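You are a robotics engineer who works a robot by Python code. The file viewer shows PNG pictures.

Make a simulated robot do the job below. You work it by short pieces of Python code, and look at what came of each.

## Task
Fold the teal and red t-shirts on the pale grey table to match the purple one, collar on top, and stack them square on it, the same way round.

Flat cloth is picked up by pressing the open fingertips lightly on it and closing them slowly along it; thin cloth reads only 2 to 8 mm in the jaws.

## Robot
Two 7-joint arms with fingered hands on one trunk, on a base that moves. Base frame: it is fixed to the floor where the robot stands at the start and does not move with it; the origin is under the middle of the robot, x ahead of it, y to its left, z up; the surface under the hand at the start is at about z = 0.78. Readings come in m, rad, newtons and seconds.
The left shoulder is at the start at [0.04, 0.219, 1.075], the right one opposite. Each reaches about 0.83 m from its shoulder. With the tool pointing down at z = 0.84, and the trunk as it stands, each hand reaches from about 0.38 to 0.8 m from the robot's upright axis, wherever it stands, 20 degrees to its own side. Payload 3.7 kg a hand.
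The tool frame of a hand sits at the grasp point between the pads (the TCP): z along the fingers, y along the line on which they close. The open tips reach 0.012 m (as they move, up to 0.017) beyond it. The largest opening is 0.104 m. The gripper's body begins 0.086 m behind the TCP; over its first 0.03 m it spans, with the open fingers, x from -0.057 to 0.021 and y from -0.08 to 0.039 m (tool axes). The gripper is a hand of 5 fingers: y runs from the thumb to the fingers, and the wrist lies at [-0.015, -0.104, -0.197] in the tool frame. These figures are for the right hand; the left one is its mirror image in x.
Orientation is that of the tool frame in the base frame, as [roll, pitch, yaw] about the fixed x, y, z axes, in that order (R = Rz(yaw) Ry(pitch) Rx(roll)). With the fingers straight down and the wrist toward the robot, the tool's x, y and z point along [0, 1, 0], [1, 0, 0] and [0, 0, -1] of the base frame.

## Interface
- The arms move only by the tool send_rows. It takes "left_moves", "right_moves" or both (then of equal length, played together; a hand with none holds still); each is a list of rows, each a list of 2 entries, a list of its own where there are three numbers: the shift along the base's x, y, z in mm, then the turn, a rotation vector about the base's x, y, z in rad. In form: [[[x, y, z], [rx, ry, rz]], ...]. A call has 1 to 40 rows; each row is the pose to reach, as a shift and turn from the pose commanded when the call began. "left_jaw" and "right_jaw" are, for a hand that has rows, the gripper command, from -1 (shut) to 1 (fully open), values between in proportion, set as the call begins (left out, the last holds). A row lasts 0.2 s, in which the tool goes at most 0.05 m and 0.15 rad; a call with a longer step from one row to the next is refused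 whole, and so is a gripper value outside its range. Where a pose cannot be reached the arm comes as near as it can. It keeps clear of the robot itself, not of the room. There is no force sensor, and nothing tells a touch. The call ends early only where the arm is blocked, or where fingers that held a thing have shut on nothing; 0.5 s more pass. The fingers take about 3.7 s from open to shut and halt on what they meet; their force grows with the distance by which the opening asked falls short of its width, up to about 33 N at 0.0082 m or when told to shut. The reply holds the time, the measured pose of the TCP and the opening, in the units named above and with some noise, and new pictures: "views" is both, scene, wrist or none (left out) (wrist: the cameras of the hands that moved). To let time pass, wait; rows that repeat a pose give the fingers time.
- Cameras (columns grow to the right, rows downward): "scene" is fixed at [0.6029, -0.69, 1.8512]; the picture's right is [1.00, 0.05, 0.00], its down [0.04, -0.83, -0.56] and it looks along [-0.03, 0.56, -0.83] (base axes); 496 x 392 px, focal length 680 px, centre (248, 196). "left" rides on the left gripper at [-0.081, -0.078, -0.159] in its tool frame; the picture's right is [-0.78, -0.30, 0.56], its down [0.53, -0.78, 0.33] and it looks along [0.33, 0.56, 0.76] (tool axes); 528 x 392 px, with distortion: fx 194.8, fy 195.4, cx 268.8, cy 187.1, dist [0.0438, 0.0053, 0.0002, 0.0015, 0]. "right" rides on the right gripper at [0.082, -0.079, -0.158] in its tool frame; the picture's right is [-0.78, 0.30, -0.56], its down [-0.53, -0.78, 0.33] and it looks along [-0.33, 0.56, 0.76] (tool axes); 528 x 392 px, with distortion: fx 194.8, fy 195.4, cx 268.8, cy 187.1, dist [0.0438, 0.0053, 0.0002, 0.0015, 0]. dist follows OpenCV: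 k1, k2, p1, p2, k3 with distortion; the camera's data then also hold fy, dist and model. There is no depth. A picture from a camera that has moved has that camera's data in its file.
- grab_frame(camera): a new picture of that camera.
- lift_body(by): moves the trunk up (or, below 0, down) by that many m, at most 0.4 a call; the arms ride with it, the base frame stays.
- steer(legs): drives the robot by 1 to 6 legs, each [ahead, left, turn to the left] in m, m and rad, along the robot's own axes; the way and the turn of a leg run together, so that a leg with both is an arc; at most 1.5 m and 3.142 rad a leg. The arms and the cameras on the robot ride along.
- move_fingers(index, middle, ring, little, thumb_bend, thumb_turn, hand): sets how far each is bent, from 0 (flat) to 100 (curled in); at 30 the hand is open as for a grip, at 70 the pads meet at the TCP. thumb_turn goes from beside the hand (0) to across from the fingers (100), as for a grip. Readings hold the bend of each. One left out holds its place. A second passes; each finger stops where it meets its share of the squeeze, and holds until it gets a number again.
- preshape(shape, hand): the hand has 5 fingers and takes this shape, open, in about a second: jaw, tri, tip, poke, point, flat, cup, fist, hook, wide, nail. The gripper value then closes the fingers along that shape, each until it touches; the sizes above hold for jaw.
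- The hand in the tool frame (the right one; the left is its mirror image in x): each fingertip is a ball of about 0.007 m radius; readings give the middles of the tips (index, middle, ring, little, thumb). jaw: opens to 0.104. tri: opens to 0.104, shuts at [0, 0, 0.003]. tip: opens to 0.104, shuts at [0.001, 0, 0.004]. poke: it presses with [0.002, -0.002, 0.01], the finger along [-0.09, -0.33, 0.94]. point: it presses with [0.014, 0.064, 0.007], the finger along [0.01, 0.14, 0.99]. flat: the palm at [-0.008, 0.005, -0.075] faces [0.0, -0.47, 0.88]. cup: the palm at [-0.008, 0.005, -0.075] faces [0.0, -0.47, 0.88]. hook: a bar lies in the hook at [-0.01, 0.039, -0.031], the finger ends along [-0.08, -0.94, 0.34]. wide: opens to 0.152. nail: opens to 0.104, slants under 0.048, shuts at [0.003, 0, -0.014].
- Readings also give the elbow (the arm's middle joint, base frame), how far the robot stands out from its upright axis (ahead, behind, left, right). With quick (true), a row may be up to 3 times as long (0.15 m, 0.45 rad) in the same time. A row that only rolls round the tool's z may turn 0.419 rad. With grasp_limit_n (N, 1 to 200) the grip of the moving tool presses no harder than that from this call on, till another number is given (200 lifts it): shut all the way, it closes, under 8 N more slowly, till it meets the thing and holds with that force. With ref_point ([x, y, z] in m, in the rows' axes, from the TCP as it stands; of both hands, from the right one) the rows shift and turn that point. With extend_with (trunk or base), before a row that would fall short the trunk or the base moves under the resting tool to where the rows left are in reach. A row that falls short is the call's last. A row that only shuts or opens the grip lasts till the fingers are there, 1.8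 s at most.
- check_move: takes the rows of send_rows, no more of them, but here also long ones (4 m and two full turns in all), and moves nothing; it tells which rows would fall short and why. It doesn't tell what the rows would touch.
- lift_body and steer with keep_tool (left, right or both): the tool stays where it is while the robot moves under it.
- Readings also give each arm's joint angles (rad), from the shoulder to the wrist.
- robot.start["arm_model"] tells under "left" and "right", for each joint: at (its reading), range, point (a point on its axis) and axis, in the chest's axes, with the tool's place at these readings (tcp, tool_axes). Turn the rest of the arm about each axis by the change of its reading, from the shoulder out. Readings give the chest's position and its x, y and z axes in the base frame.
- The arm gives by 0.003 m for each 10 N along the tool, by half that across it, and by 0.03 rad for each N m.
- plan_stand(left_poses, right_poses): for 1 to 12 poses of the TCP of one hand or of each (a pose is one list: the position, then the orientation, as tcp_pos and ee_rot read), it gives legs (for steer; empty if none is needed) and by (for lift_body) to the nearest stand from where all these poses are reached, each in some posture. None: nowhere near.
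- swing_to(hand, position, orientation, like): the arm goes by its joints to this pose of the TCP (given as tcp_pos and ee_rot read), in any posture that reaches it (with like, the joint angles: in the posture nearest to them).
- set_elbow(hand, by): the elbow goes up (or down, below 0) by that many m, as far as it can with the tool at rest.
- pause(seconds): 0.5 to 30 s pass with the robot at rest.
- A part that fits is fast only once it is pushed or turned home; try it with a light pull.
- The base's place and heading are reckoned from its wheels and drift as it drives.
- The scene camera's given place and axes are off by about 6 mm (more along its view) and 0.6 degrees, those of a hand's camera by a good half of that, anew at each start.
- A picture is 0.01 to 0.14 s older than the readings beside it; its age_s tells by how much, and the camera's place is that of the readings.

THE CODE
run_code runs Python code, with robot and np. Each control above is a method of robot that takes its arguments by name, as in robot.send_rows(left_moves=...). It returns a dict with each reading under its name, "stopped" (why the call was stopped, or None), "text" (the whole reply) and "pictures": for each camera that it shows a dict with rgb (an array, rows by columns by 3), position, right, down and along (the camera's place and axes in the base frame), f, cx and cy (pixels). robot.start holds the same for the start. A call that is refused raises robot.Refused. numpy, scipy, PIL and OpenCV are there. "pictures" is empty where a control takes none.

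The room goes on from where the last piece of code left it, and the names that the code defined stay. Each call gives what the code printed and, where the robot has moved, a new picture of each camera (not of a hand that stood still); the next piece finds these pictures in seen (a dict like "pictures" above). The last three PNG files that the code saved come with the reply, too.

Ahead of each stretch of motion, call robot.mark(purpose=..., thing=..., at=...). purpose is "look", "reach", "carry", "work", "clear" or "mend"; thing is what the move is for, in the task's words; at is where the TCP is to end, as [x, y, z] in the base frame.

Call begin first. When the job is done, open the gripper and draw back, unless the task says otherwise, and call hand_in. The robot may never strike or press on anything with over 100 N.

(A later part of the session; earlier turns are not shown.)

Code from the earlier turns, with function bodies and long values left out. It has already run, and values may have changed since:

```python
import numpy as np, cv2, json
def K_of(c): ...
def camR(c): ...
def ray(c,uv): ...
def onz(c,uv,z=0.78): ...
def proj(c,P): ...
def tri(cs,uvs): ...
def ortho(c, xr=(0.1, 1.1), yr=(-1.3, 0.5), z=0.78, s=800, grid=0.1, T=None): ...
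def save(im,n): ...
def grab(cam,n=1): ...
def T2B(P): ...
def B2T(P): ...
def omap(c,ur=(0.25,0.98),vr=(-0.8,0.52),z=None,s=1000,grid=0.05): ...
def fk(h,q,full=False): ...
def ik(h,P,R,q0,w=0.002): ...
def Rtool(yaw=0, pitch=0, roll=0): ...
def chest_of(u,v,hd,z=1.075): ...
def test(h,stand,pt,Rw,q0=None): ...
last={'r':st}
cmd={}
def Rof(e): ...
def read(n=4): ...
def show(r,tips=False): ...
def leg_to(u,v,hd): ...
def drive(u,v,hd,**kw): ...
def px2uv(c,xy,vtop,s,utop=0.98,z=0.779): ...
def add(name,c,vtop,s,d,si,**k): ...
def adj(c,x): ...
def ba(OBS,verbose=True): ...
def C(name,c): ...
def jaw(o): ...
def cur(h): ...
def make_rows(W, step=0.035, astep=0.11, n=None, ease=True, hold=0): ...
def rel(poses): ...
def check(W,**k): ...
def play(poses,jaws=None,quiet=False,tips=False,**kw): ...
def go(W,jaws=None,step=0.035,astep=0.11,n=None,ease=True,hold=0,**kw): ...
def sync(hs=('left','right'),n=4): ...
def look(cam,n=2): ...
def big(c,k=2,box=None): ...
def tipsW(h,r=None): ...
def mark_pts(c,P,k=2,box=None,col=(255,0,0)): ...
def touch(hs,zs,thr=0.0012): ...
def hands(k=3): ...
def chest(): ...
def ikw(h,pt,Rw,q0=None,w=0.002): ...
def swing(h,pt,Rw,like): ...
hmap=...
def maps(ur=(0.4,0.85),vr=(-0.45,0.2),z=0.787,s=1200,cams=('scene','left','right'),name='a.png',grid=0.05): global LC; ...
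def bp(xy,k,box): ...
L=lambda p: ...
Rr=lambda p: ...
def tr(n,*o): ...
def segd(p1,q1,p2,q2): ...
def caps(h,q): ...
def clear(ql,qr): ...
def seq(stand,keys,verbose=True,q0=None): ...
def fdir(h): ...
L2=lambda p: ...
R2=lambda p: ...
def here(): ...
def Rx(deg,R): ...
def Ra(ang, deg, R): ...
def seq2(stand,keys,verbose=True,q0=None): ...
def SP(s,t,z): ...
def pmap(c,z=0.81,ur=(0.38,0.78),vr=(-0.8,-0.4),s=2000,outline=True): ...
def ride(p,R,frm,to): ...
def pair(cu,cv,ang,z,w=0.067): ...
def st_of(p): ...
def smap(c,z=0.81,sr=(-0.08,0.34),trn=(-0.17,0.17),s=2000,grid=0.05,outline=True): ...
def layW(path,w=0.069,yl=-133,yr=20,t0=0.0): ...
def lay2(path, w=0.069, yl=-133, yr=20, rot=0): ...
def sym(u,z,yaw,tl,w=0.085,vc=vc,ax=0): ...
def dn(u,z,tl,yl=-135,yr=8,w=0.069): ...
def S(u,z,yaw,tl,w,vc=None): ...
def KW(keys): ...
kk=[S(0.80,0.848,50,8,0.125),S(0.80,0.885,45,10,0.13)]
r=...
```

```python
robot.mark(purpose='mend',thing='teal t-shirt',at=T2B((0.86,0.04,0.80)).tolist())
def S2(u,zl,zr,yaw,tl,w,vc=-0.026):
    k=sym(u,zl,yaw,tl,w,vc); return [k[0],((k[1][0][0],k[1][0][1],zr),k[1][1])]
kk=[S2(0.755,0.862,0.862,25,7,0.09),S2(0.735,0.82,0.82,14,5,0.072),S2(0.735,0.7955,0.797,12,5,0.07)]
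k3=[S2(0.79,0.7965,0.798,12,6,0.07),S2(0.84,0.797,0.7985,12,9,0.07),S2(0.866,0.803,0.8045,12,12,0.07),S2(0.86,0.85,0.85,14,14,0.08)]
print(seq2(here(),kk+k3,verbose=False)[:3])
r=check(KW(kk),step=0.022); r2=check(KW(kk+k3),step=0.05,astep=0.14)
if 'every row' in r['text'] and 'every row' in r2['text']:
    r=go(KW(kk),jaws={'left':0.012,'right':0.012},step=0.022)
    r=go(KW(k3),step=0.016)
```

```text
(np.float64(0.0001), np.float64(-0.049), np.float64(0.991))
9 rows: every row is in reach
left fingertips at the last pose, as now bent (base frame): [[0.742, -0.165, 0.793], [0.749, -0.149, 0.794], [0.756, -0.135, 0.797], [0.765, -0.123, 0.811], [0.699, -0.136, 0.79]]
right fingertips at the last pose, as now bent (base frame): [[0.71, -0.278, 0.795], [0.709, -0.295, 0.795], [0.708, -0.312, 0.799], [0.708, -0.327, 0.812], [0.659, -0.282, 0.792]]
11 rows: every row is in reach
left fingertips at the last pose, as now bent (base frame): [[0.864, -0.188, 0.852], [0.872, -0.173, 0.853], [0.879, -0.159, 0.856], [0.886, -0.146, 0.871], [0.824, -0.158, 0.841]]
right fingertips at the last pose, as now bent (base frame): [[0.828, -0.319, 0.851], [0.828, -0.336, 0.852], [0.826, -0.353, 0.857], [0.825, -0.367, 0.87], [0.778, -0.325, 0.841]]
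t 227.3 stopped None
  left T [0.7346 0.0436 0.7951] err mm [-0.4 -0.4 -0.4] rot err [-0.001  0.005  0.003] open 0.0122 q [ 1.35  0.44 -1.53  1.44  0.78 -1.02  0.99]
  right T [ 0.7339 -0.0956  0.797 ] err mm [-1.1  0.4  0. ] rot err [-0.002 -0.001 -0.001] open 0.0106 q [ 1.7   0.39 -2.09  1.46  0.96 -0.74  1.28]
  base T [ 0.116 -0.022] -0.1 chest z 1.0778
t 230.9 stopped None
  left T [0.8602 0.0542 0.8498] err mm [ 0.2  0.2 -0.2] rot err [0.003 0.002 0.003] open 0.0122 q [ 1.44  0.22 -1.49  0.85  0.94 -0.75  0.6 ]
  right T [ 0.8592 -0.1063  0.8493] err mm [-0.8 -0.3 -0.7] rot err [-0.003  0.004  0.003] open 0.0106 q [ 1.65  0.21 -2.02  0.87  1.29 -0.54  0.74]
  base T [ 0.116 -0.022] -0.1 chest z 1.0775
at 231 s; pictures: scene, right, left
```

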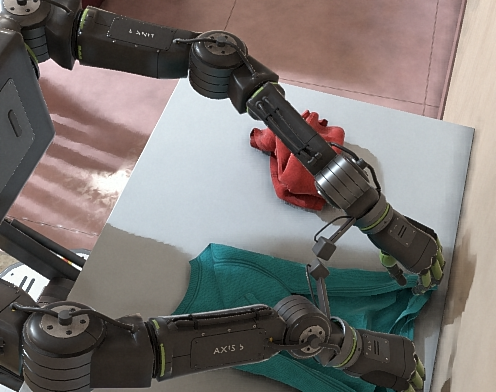

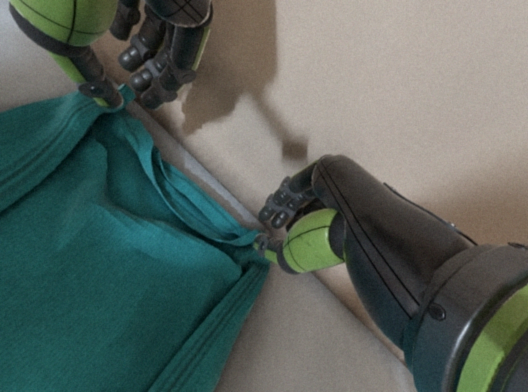

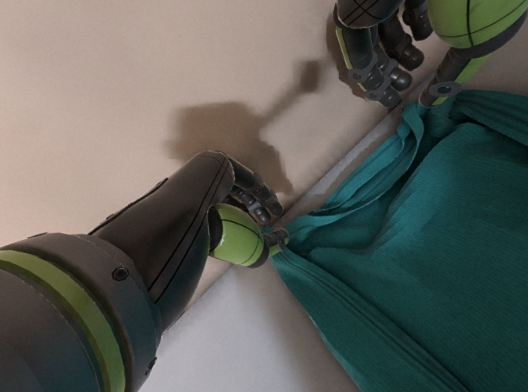

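```python
maps((0.36,0.92),(-0.25,0.2),z=0.785,s=1300)
save(np.hstack([big(LC['left'],2),big(LC['right'],2)]),'l.png')
```

```text
at 231 s; pictures: a.png
```

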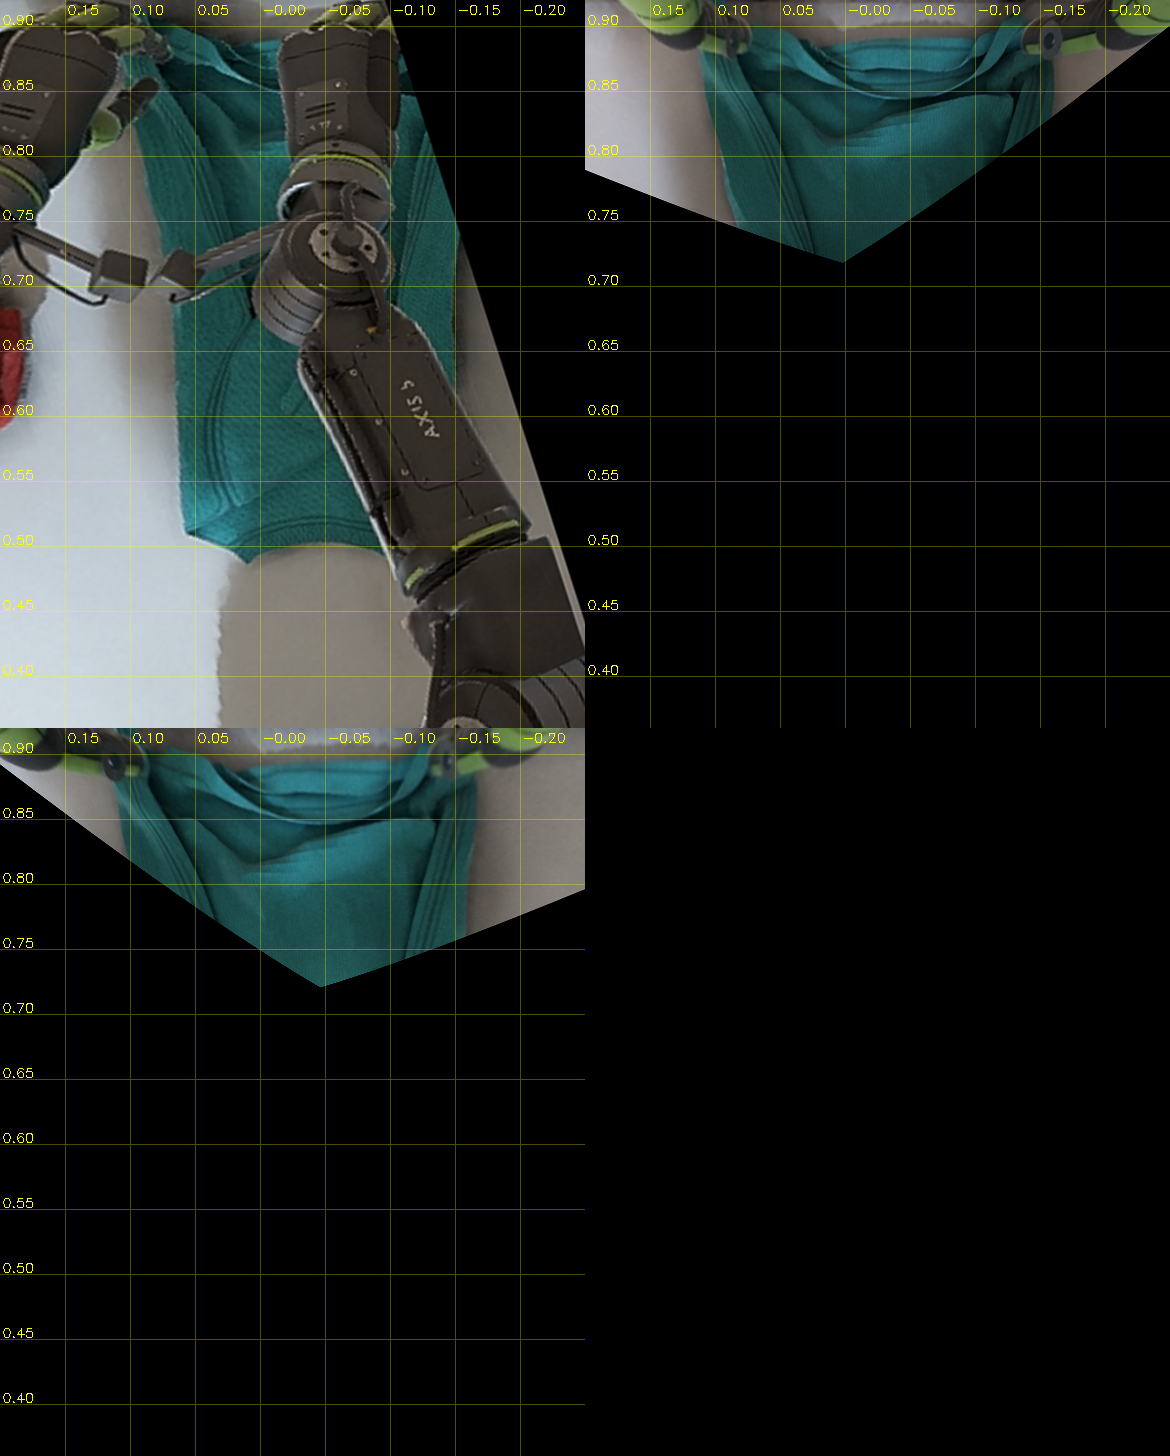

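```python
save(big(LC['left'],4,(190,60,528,392)),'l.png'); save(big(LC['right'],4,(0,60,340,392)),'r.png'); save(big(LC['scene'],4,(170,200,496,392)),'s.png')
for h in ['left','right']: print(h,np.round(B2T(tipsW(h)),3), B2T(LC[h]['position']))
```

```text
left [[0.872 0.046 0.848]
 [0.876 0.062 0.849]
 [0.88  0.076 0.856]
 [0.882 0.092 0.867]
 [0.848 0.057 0.844]] [ 0.728 -0.003  0.982]
right [[ 0.871 -0.098  0.848]
 [ 0.875 -0.113  0.848]
 [ 0.879 -0.13   0.854]
 [ 0.88  -0.143  0.867]
 [ 0.847 -0.111  0.843]] [ 0.731 -0.045  0.983]
at 231 s; pictures: l.png, r.png, s.png
```

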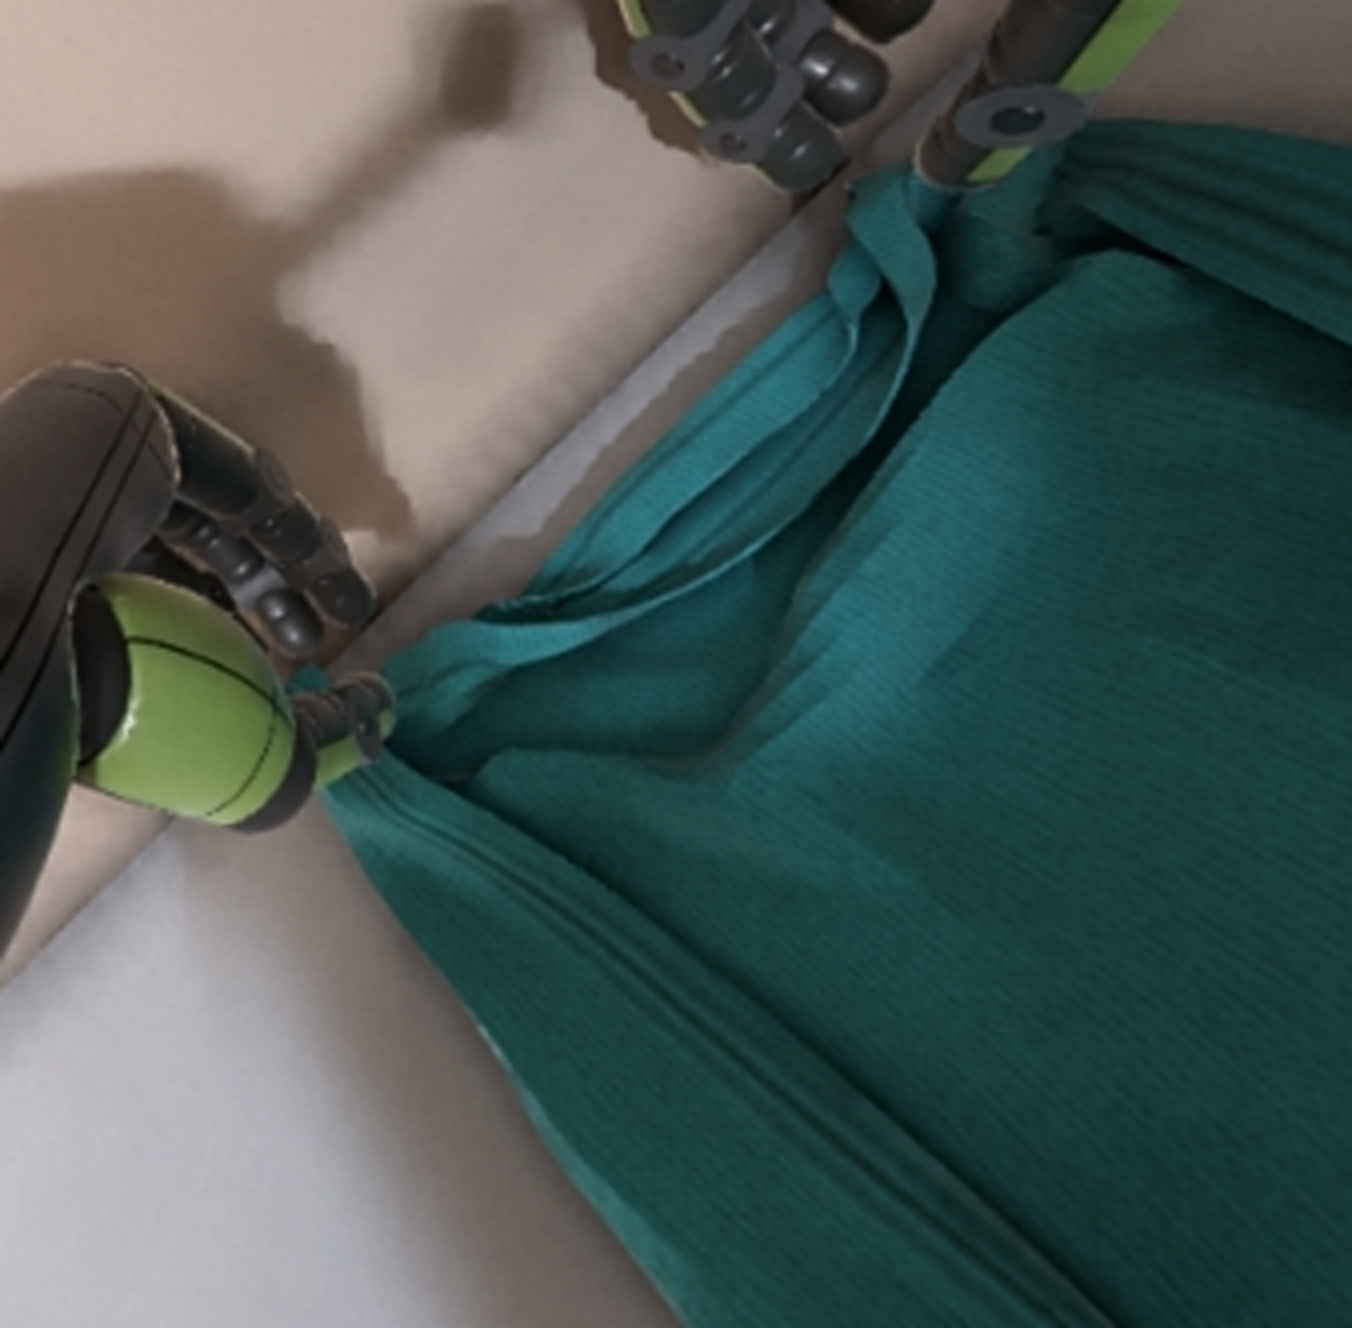

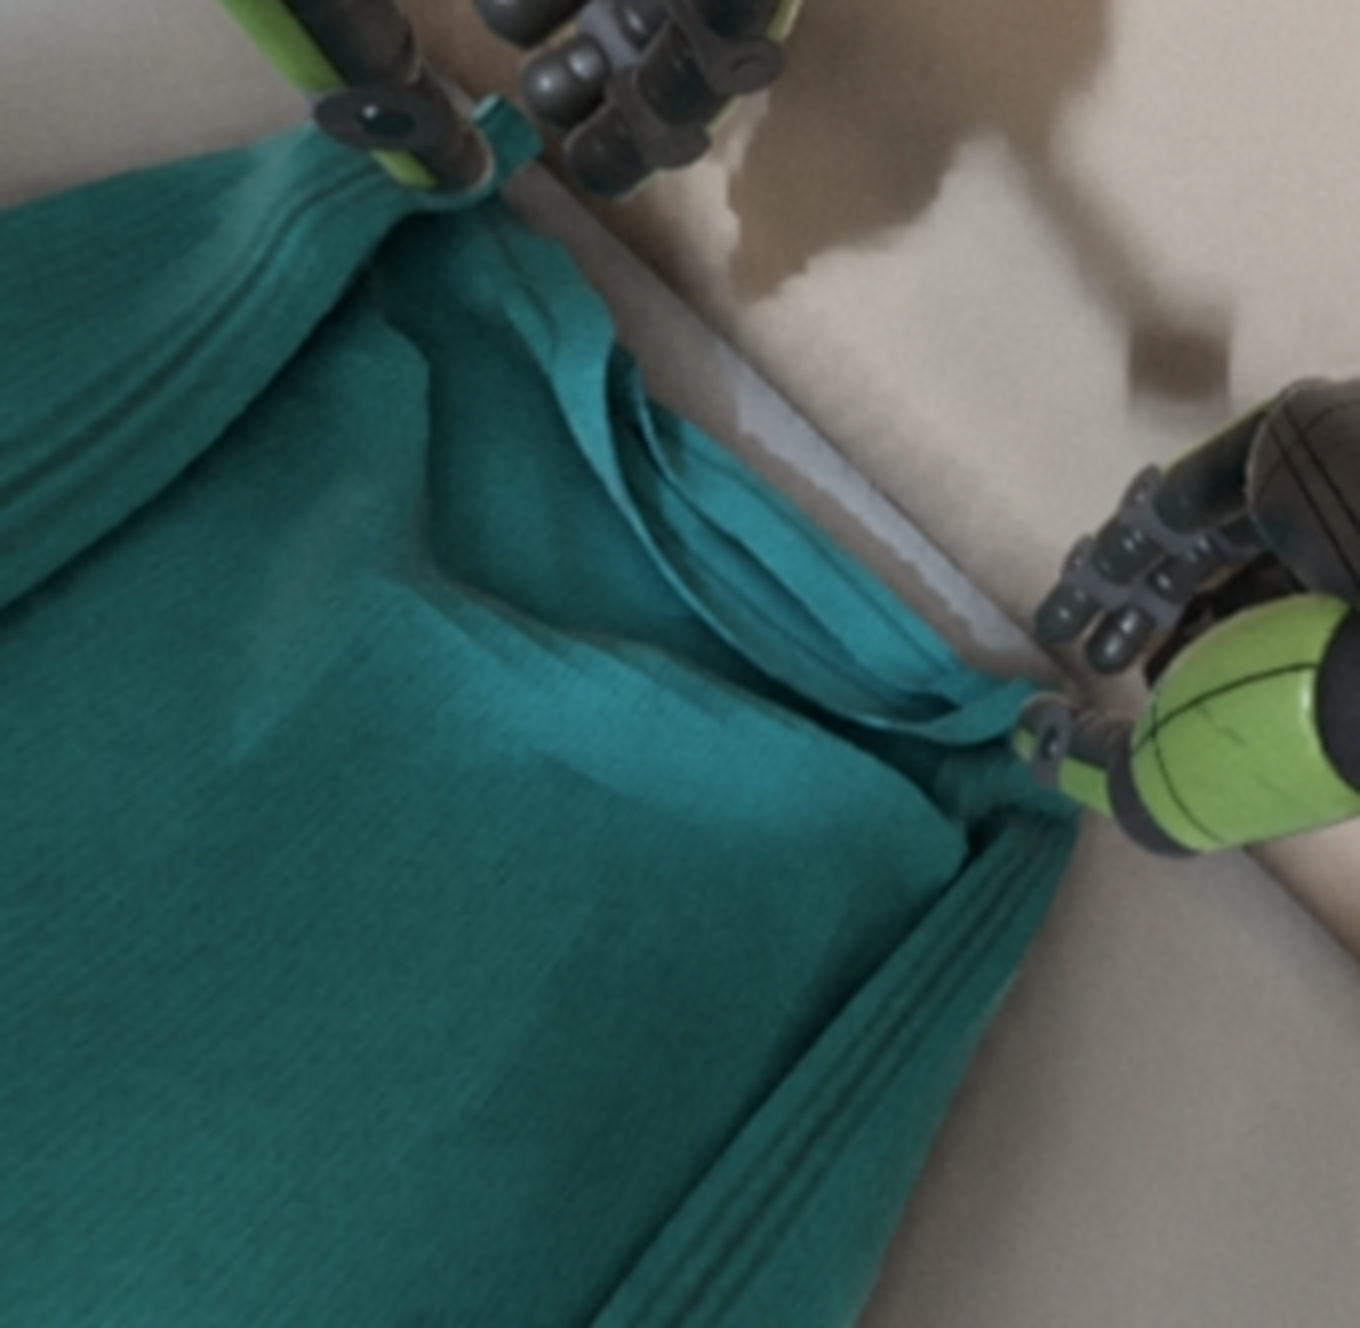

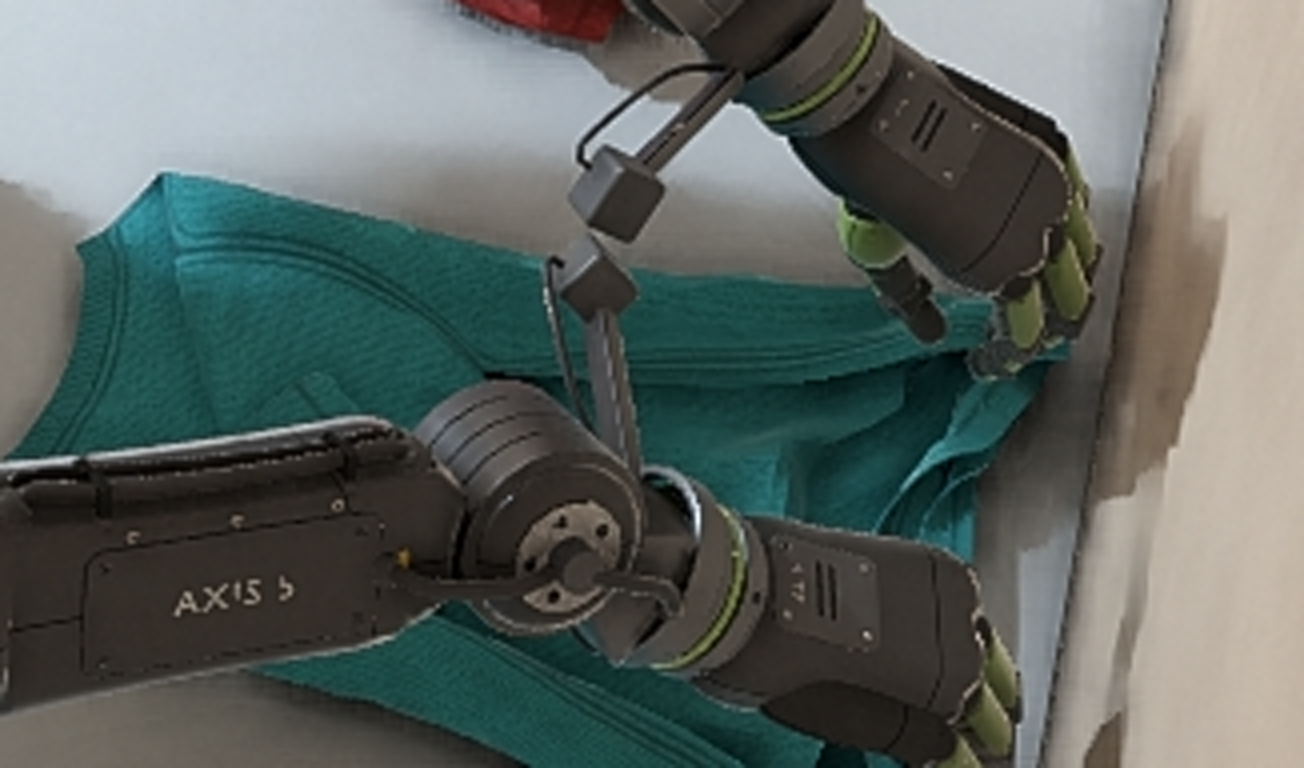

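```python
def safe(W,minclr=0.015,verbose=False,**k):
    poses=make_rows(W,**k); N=len(next(iter(poses.values())))
    keys=[[ (B2T((poses[h][i] if h in poses else cmd[h])[0]),(poses[h][i] if h in poses else cmd[h])[1]) for h in ('left','right')] for i in range(N)]
    q={h:np.array(last['r'][h+'_joint angles']) for h in ['left','right']}; st=here(); cl=[];es_=[]
    for kx in keys:
        e=0
        for h,(pt,R) in zip(['left','right'],kx):
            q[h],e1,el=test(h,st,pt,R,q[h]); e=max(e,e1)
        cl.append(clear(q['left'],q['right'])); es_.append(e)
    c0=clear(np.array(last['r']['left_joint angles']),np.array(last['r']['right_joint angles']))[0]
    m=min(cl); ok=m[0]>=min(minclr,c0-0.001)
    txt=''
    if N<=40:
        rr=robot.check_move(**rel(poses)); txt=rr['text'].split('\n')[0]; ok=ok and 'every row' in txt
    print(N,'rows clr %.0f %s (now %.0f) ikerr %.0f |'%(m[0]*1000,m[1],c0*1000,max(es_)*1000),txt, '' if ok else '  <<< NOT OK')
    if verbose: print([int(c[0]*1000) for c in cl])
    return ok
def do(W,jaws=None,minclr=0.015,quiet=False,**k):
    if safe(W,minclr,**k): return go(W,jaws=jaws,quiet=quiet,**k)
    raise RuntimeError('not safe')
RLs=Ra(0,7,Rtool(-15,0)); RRp=Rtool(70,0)
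Wa={'left':[((0.85,0.06,0.865),Ra(0,12,Rtool(-16,0))),((0.83,0.03,0.865),RLs),((0.815,-0.025,0.84),RLs),((0.812,-0.03,0.797),RLs)],
    'right':[((0.79,-0.125,0.875),Ra(0,8,Rtool(30,0))),((0.66,-0.10,0.87),Rtool(55,0)),((0.545,-0.045,0.835),RRp),((0.535,-0.042,0.799),RRp)]}
safe(Wa,verbose=True,step=0.035)
print(seq2(here(),[[((0.812,-0.03,0.797),RLs),((0.535,-0.042,0.79),RRp)],[((0.812,-0.03,0.797),RLs),((0.39,-0.03,0.79),Rtool(80,0))]])[:3])
save(omap(LC['scene'],(0.44,0.7),(-0.2,0.12),0.783,2500,0.02),'s.png')
```

```text
15 rows clr -13 cam-cam (now -23) ikerr 0 | every row is in reach 
[-13, 3, 28, 56, 80, 69, 51, 37, 31, 33, 50, 68, 76, 78, 77]
 l e=0 q=[ 1.4  0.1 -1.5  0.8  0.9 -0.8  0.7] el=[0.47 0.2  1.02] r e=0 q=[ 1.7  0.6 -2.1  1.9  1.4 -0.5  0.2] el=[ 0.43 -0.39  1.12] clr=81 cam-palm
 l e=0 q=[ 1.4  0.1 -1.5  0.8  0.9 -0.8  0.7] el=[0.47 0.2  1.02] r e=0 q=[ 1.6  0.6 -2.   2.4  1.  -0.7  0.6] el=[ 0.42 -0.41  1.08] clr=158 fore-palm
(np.float64(0.0001), np.float64(0.081), np.float64(1.017))
at 231 s; pictures: scene, s.png
```

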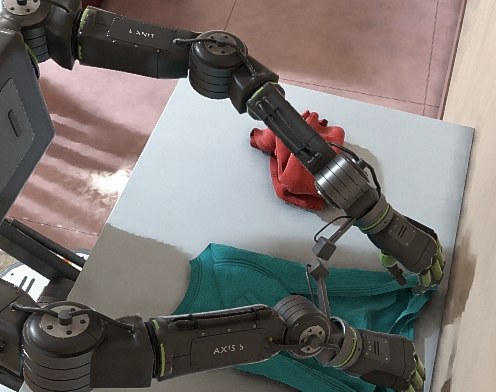

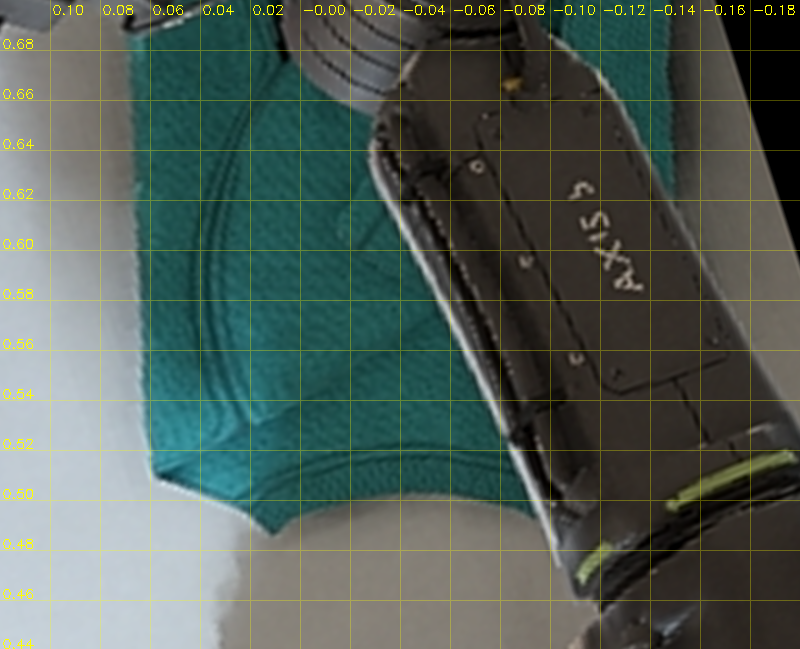

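```python
robot.mark(purpose='mend',thing='teal t-shirt',at=T2B((0.385,-0.035,0.79)).tolist())
Wa['right'][2]=((0.54,-0.05,0.835),RRp); Wa['right'][3]=((0.528,-0.047,0.797),RRp)
r=do(Wa,step=0.035)
r=go({'right':[((0.528,-0.047,0.7905),RRp)]},n=2)
Wb={'left':[((0.812,-0.03,0.7965),RLs)],'right':[((0.44,-0.04,0.7905),Rtool(74,0))]}
r=do(Wb,step=0.016)
```

```text
15 rows clr -13 cam-cam (now -23) ikerr 0 | every row is in reach 
t 234.4 stopped None
  left T [ 0.8121 -0.0305  0.7965] err mm [ 0.1 -0.5 -0.5] rot err [ 0.004  0.001 -0.003] open 0.0122 q [ 1.38  0.07 -1.54  0.83  0.92 -0.83  0.72]
  right T [ 0.5267 -0.0469  0.7973] err mm [-1.3  0.1  0.3] rot err [ 0.    -0.     0.003] open 0.0106 q [ 1.7   0.62 -2.01  1.98  1.38 -0.56  0.21]
  base T [ 0.116 -0.022] -0.1 chest z 1.0778
t 235.2 stopped None
  left T [ 0.8119 -0.0303  0.7966] err mm [-0.1 -0.3 -0.4] rot err [ 0.003 -0.001 -0.003] open 0.0122 q [ 1.38  0.07 -1.54  0.84  0.92 -0.83  0.72]
  right T [ 0.527  -0.0472  0.791 ] err mm [-1.  -0.2  0.5] rot err [0.001 0.002 0.003] open 0.0106 q [ 1.68  0.62 -2.01  1.97  1.37 -0.55  0.22]
  base T [ 0.116 -0.022] -0.1 chest z 1.0778
7 rows clr 94 fore-palm (now 88) ikerr 0 | every row is in reach 
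t 237.0 stopped None
  left T [ 0.8119 -0.0302  0.7966] err mm [-0.1 -0.2  0.1] rot err [ 0.003 -0.001 -0.003] open 0.0122 q [ 1.38  0.07 -1.54  0.84  0.92 -0.83  0.72]
  right T [ 0.4389 -0.0406  0.7916] err mm [-1.1 -0.6  1.1] rot err [ 0.003 -0.004 -0.002] open 0.0125 q [ 1.61  0.67 -1.97  2.26  1.03 -0.67  0.52]
  base T [ 0.116 -0.022] -0.1 chest z 1.0778
at 237 s; pictures: scene, right, left
```

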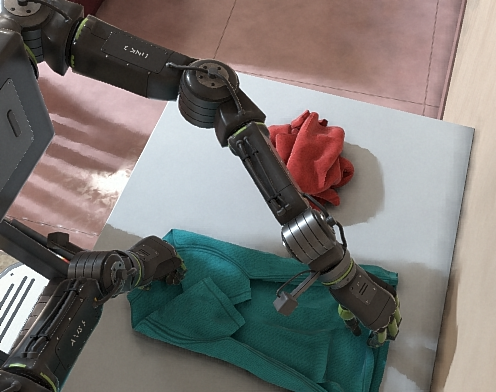

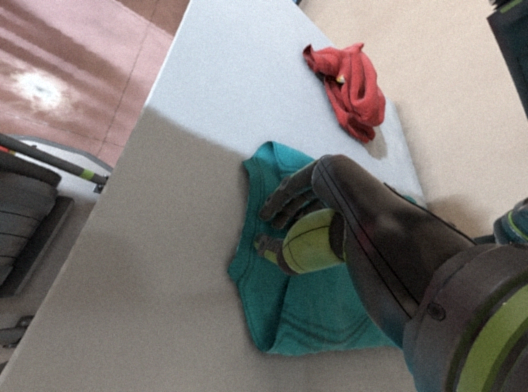

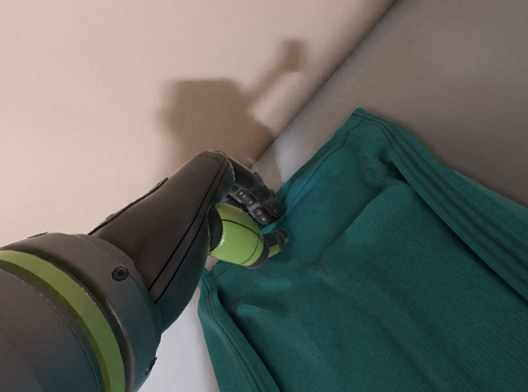

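```python
maps((0.36,0.92),(-0.25,0.2),z=0.785,s=1300)
save(np.hstack([big(LC['left'],2),big(LC['right'],2)]),'l.png')
```

```text
at 237 s; pictures: a.png
```

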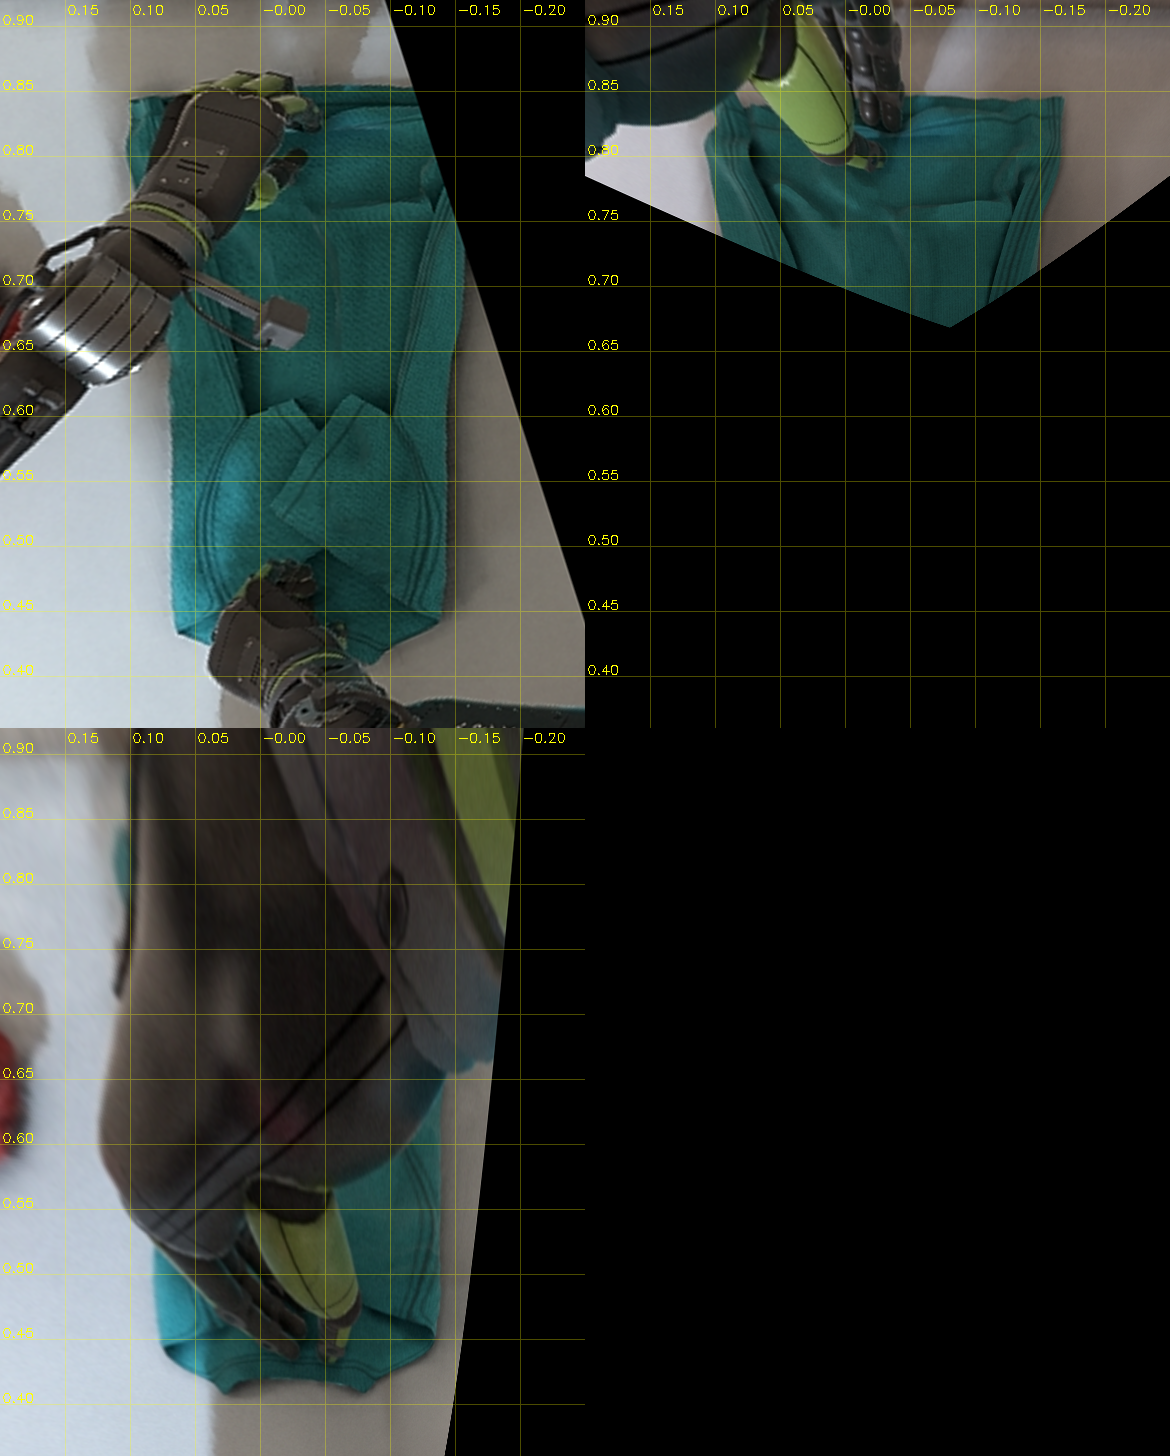

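```python
Wb={'left':[((0.812,-0.03,0.7975),RLs)],'right':[((0.382,-0.034,0.7905),Rtool(82,0))]}
r=do(Wb,step=0.016,quiet=True)
Wc={'left':[((0.81,-0.025,0.84),RLs),((0.79,0.04,0.88),Rtool(-40,0)),((0.77,0.09,0.885),Rtool(-55,0))],
    'right':[((0.39,-0.04,0.84),Rtool(80,0)),((0.56,-0.11,0.885),Rtool(68,0)),((0.76,-0.145,0.885),Rtool(55,0))]}
r=do(Wc,step=0.04,jaws={'left':0.03,'right':0.03})
```

```text
5 rows clr 140 fore-palm (now 139) ikerr 0 | every row is in reach 
14 rows clr 114 cam-fing (now 169) ikerr 0 | every row is in reach 
t 241.9 stopped None
  left T [0.7703 0.0901 0.8847] err mm [ 0.3  0.1 -0.3] rot err [ 0.002 -0.004 -0.001] open 0.03 q [ 1.44  0.4  -1.25  0.92  1.61 -1.14 -0.52]
  right T [ 0.7589 -0.1452  0.885 ] err mm [-1.1 -0.2  0. ] rot err [ 0.    -0.    -0.003] open 0.0281 q [ 1.66  0.48 -1.75  1.01  2.03 -0.92 -0.55]
  base T [ 0.116 -0.022] -0.1 chest z 1.0782
at 242 s; pictures: scene, right, left
```

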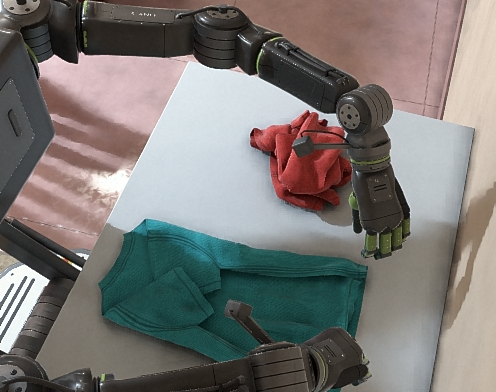

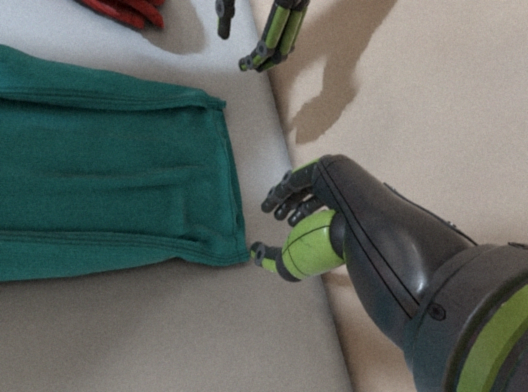

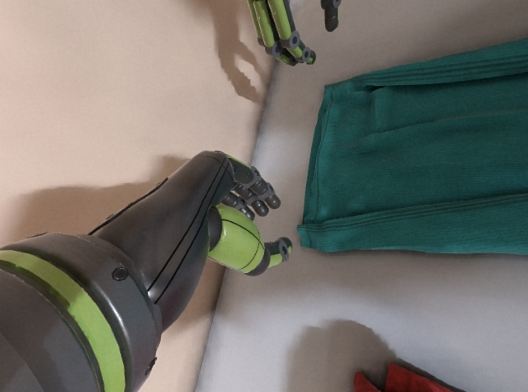

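```python
maps((0.32,0.88),(-0.25,0.2),z=0.785,s=1300)
hmap(0.787)
hands()
```

```text
at 242 s; pictures: a.png, hmap.png, hands.png
```

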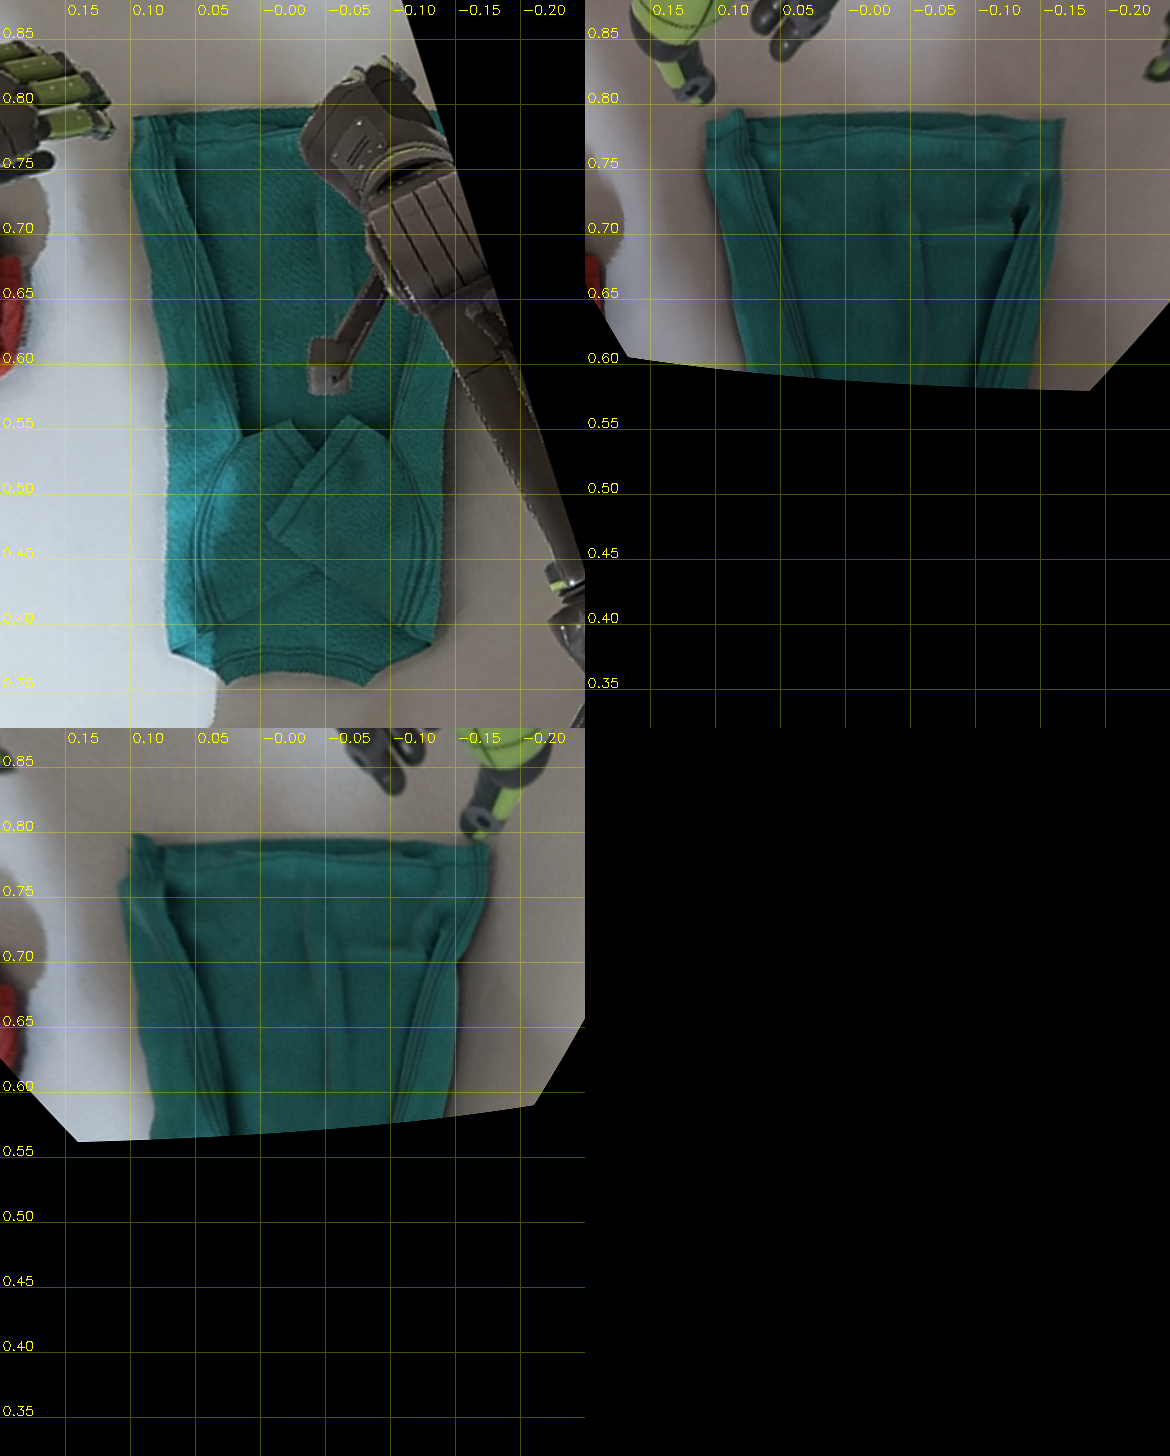

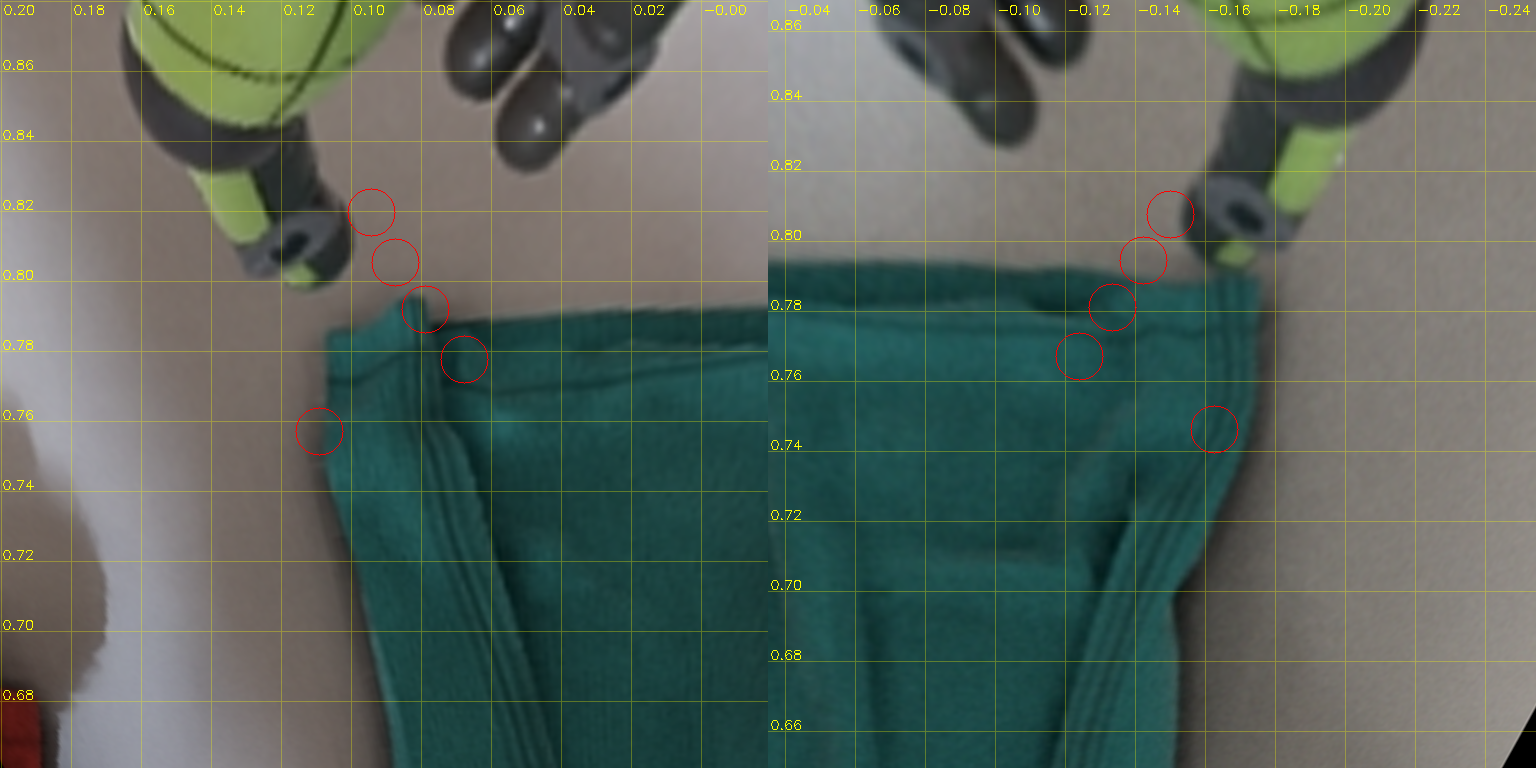

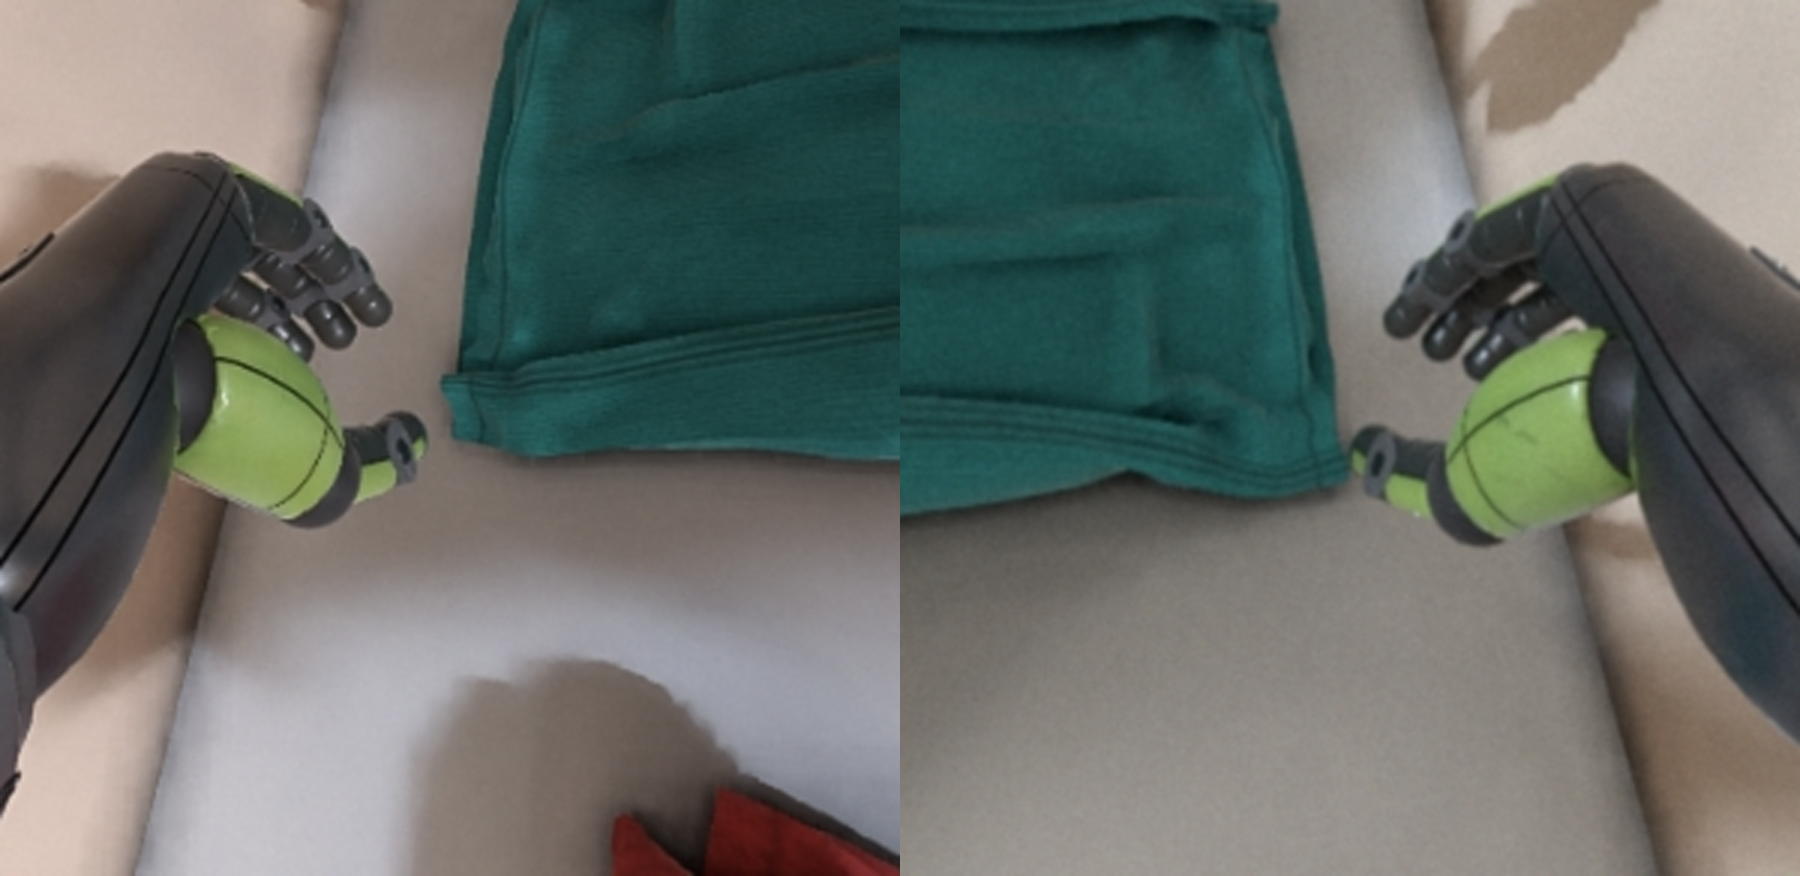

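```python
robot.mark(purpose='mend',thing='teal t-shirt',at=T2B((0.76,0.03,0.80)).tolist())
RL=Rtool(-70,3); RR=Rtool(70,2)
r=do({'left':[((0.762,0.094,0.83),RL),((0.762,0.094,0.799),RL)],'right':[((0.765,-0.168,0.83),RR),((0.765,-0.168,0.799),RR)]},jaws={'left':0.044,'right':0.028},step=0.018,quiet=True)
r=go({'left':[((0.762,0.094,0.7915),RL)],'right':[((0.765,-0.168,0.7885),RR)]},n=2,hold=1)
hmap(0.785)
```

```text
7 rows clr 156 fing-fing (now 152) ikerr 0 | every row is in reach 
t 244.4 stopped None
  left T [0.7624 0.0941 0.7916] err mm [0.4 0.1 0.1] rot err [-0.001 -0.     0.004] open 0.0432 q [ 1.27  0.32 -1.14  0.7   1.72 -1.15 -1.03]
  right T [ 0.7647 -0.1679  0.7907] err mm [-0.3  0.1  2.2] rot err [-0.     0.    -0.002] open 0.0277 q [ 1.41  0.37 -1.56  0.64  2.13 -1.07 -1.15]
  base T [ 0.116 -0.022] -0.1 chest z 1.0783
at 244 s; pictures: scene, right, left, hmap.png
```

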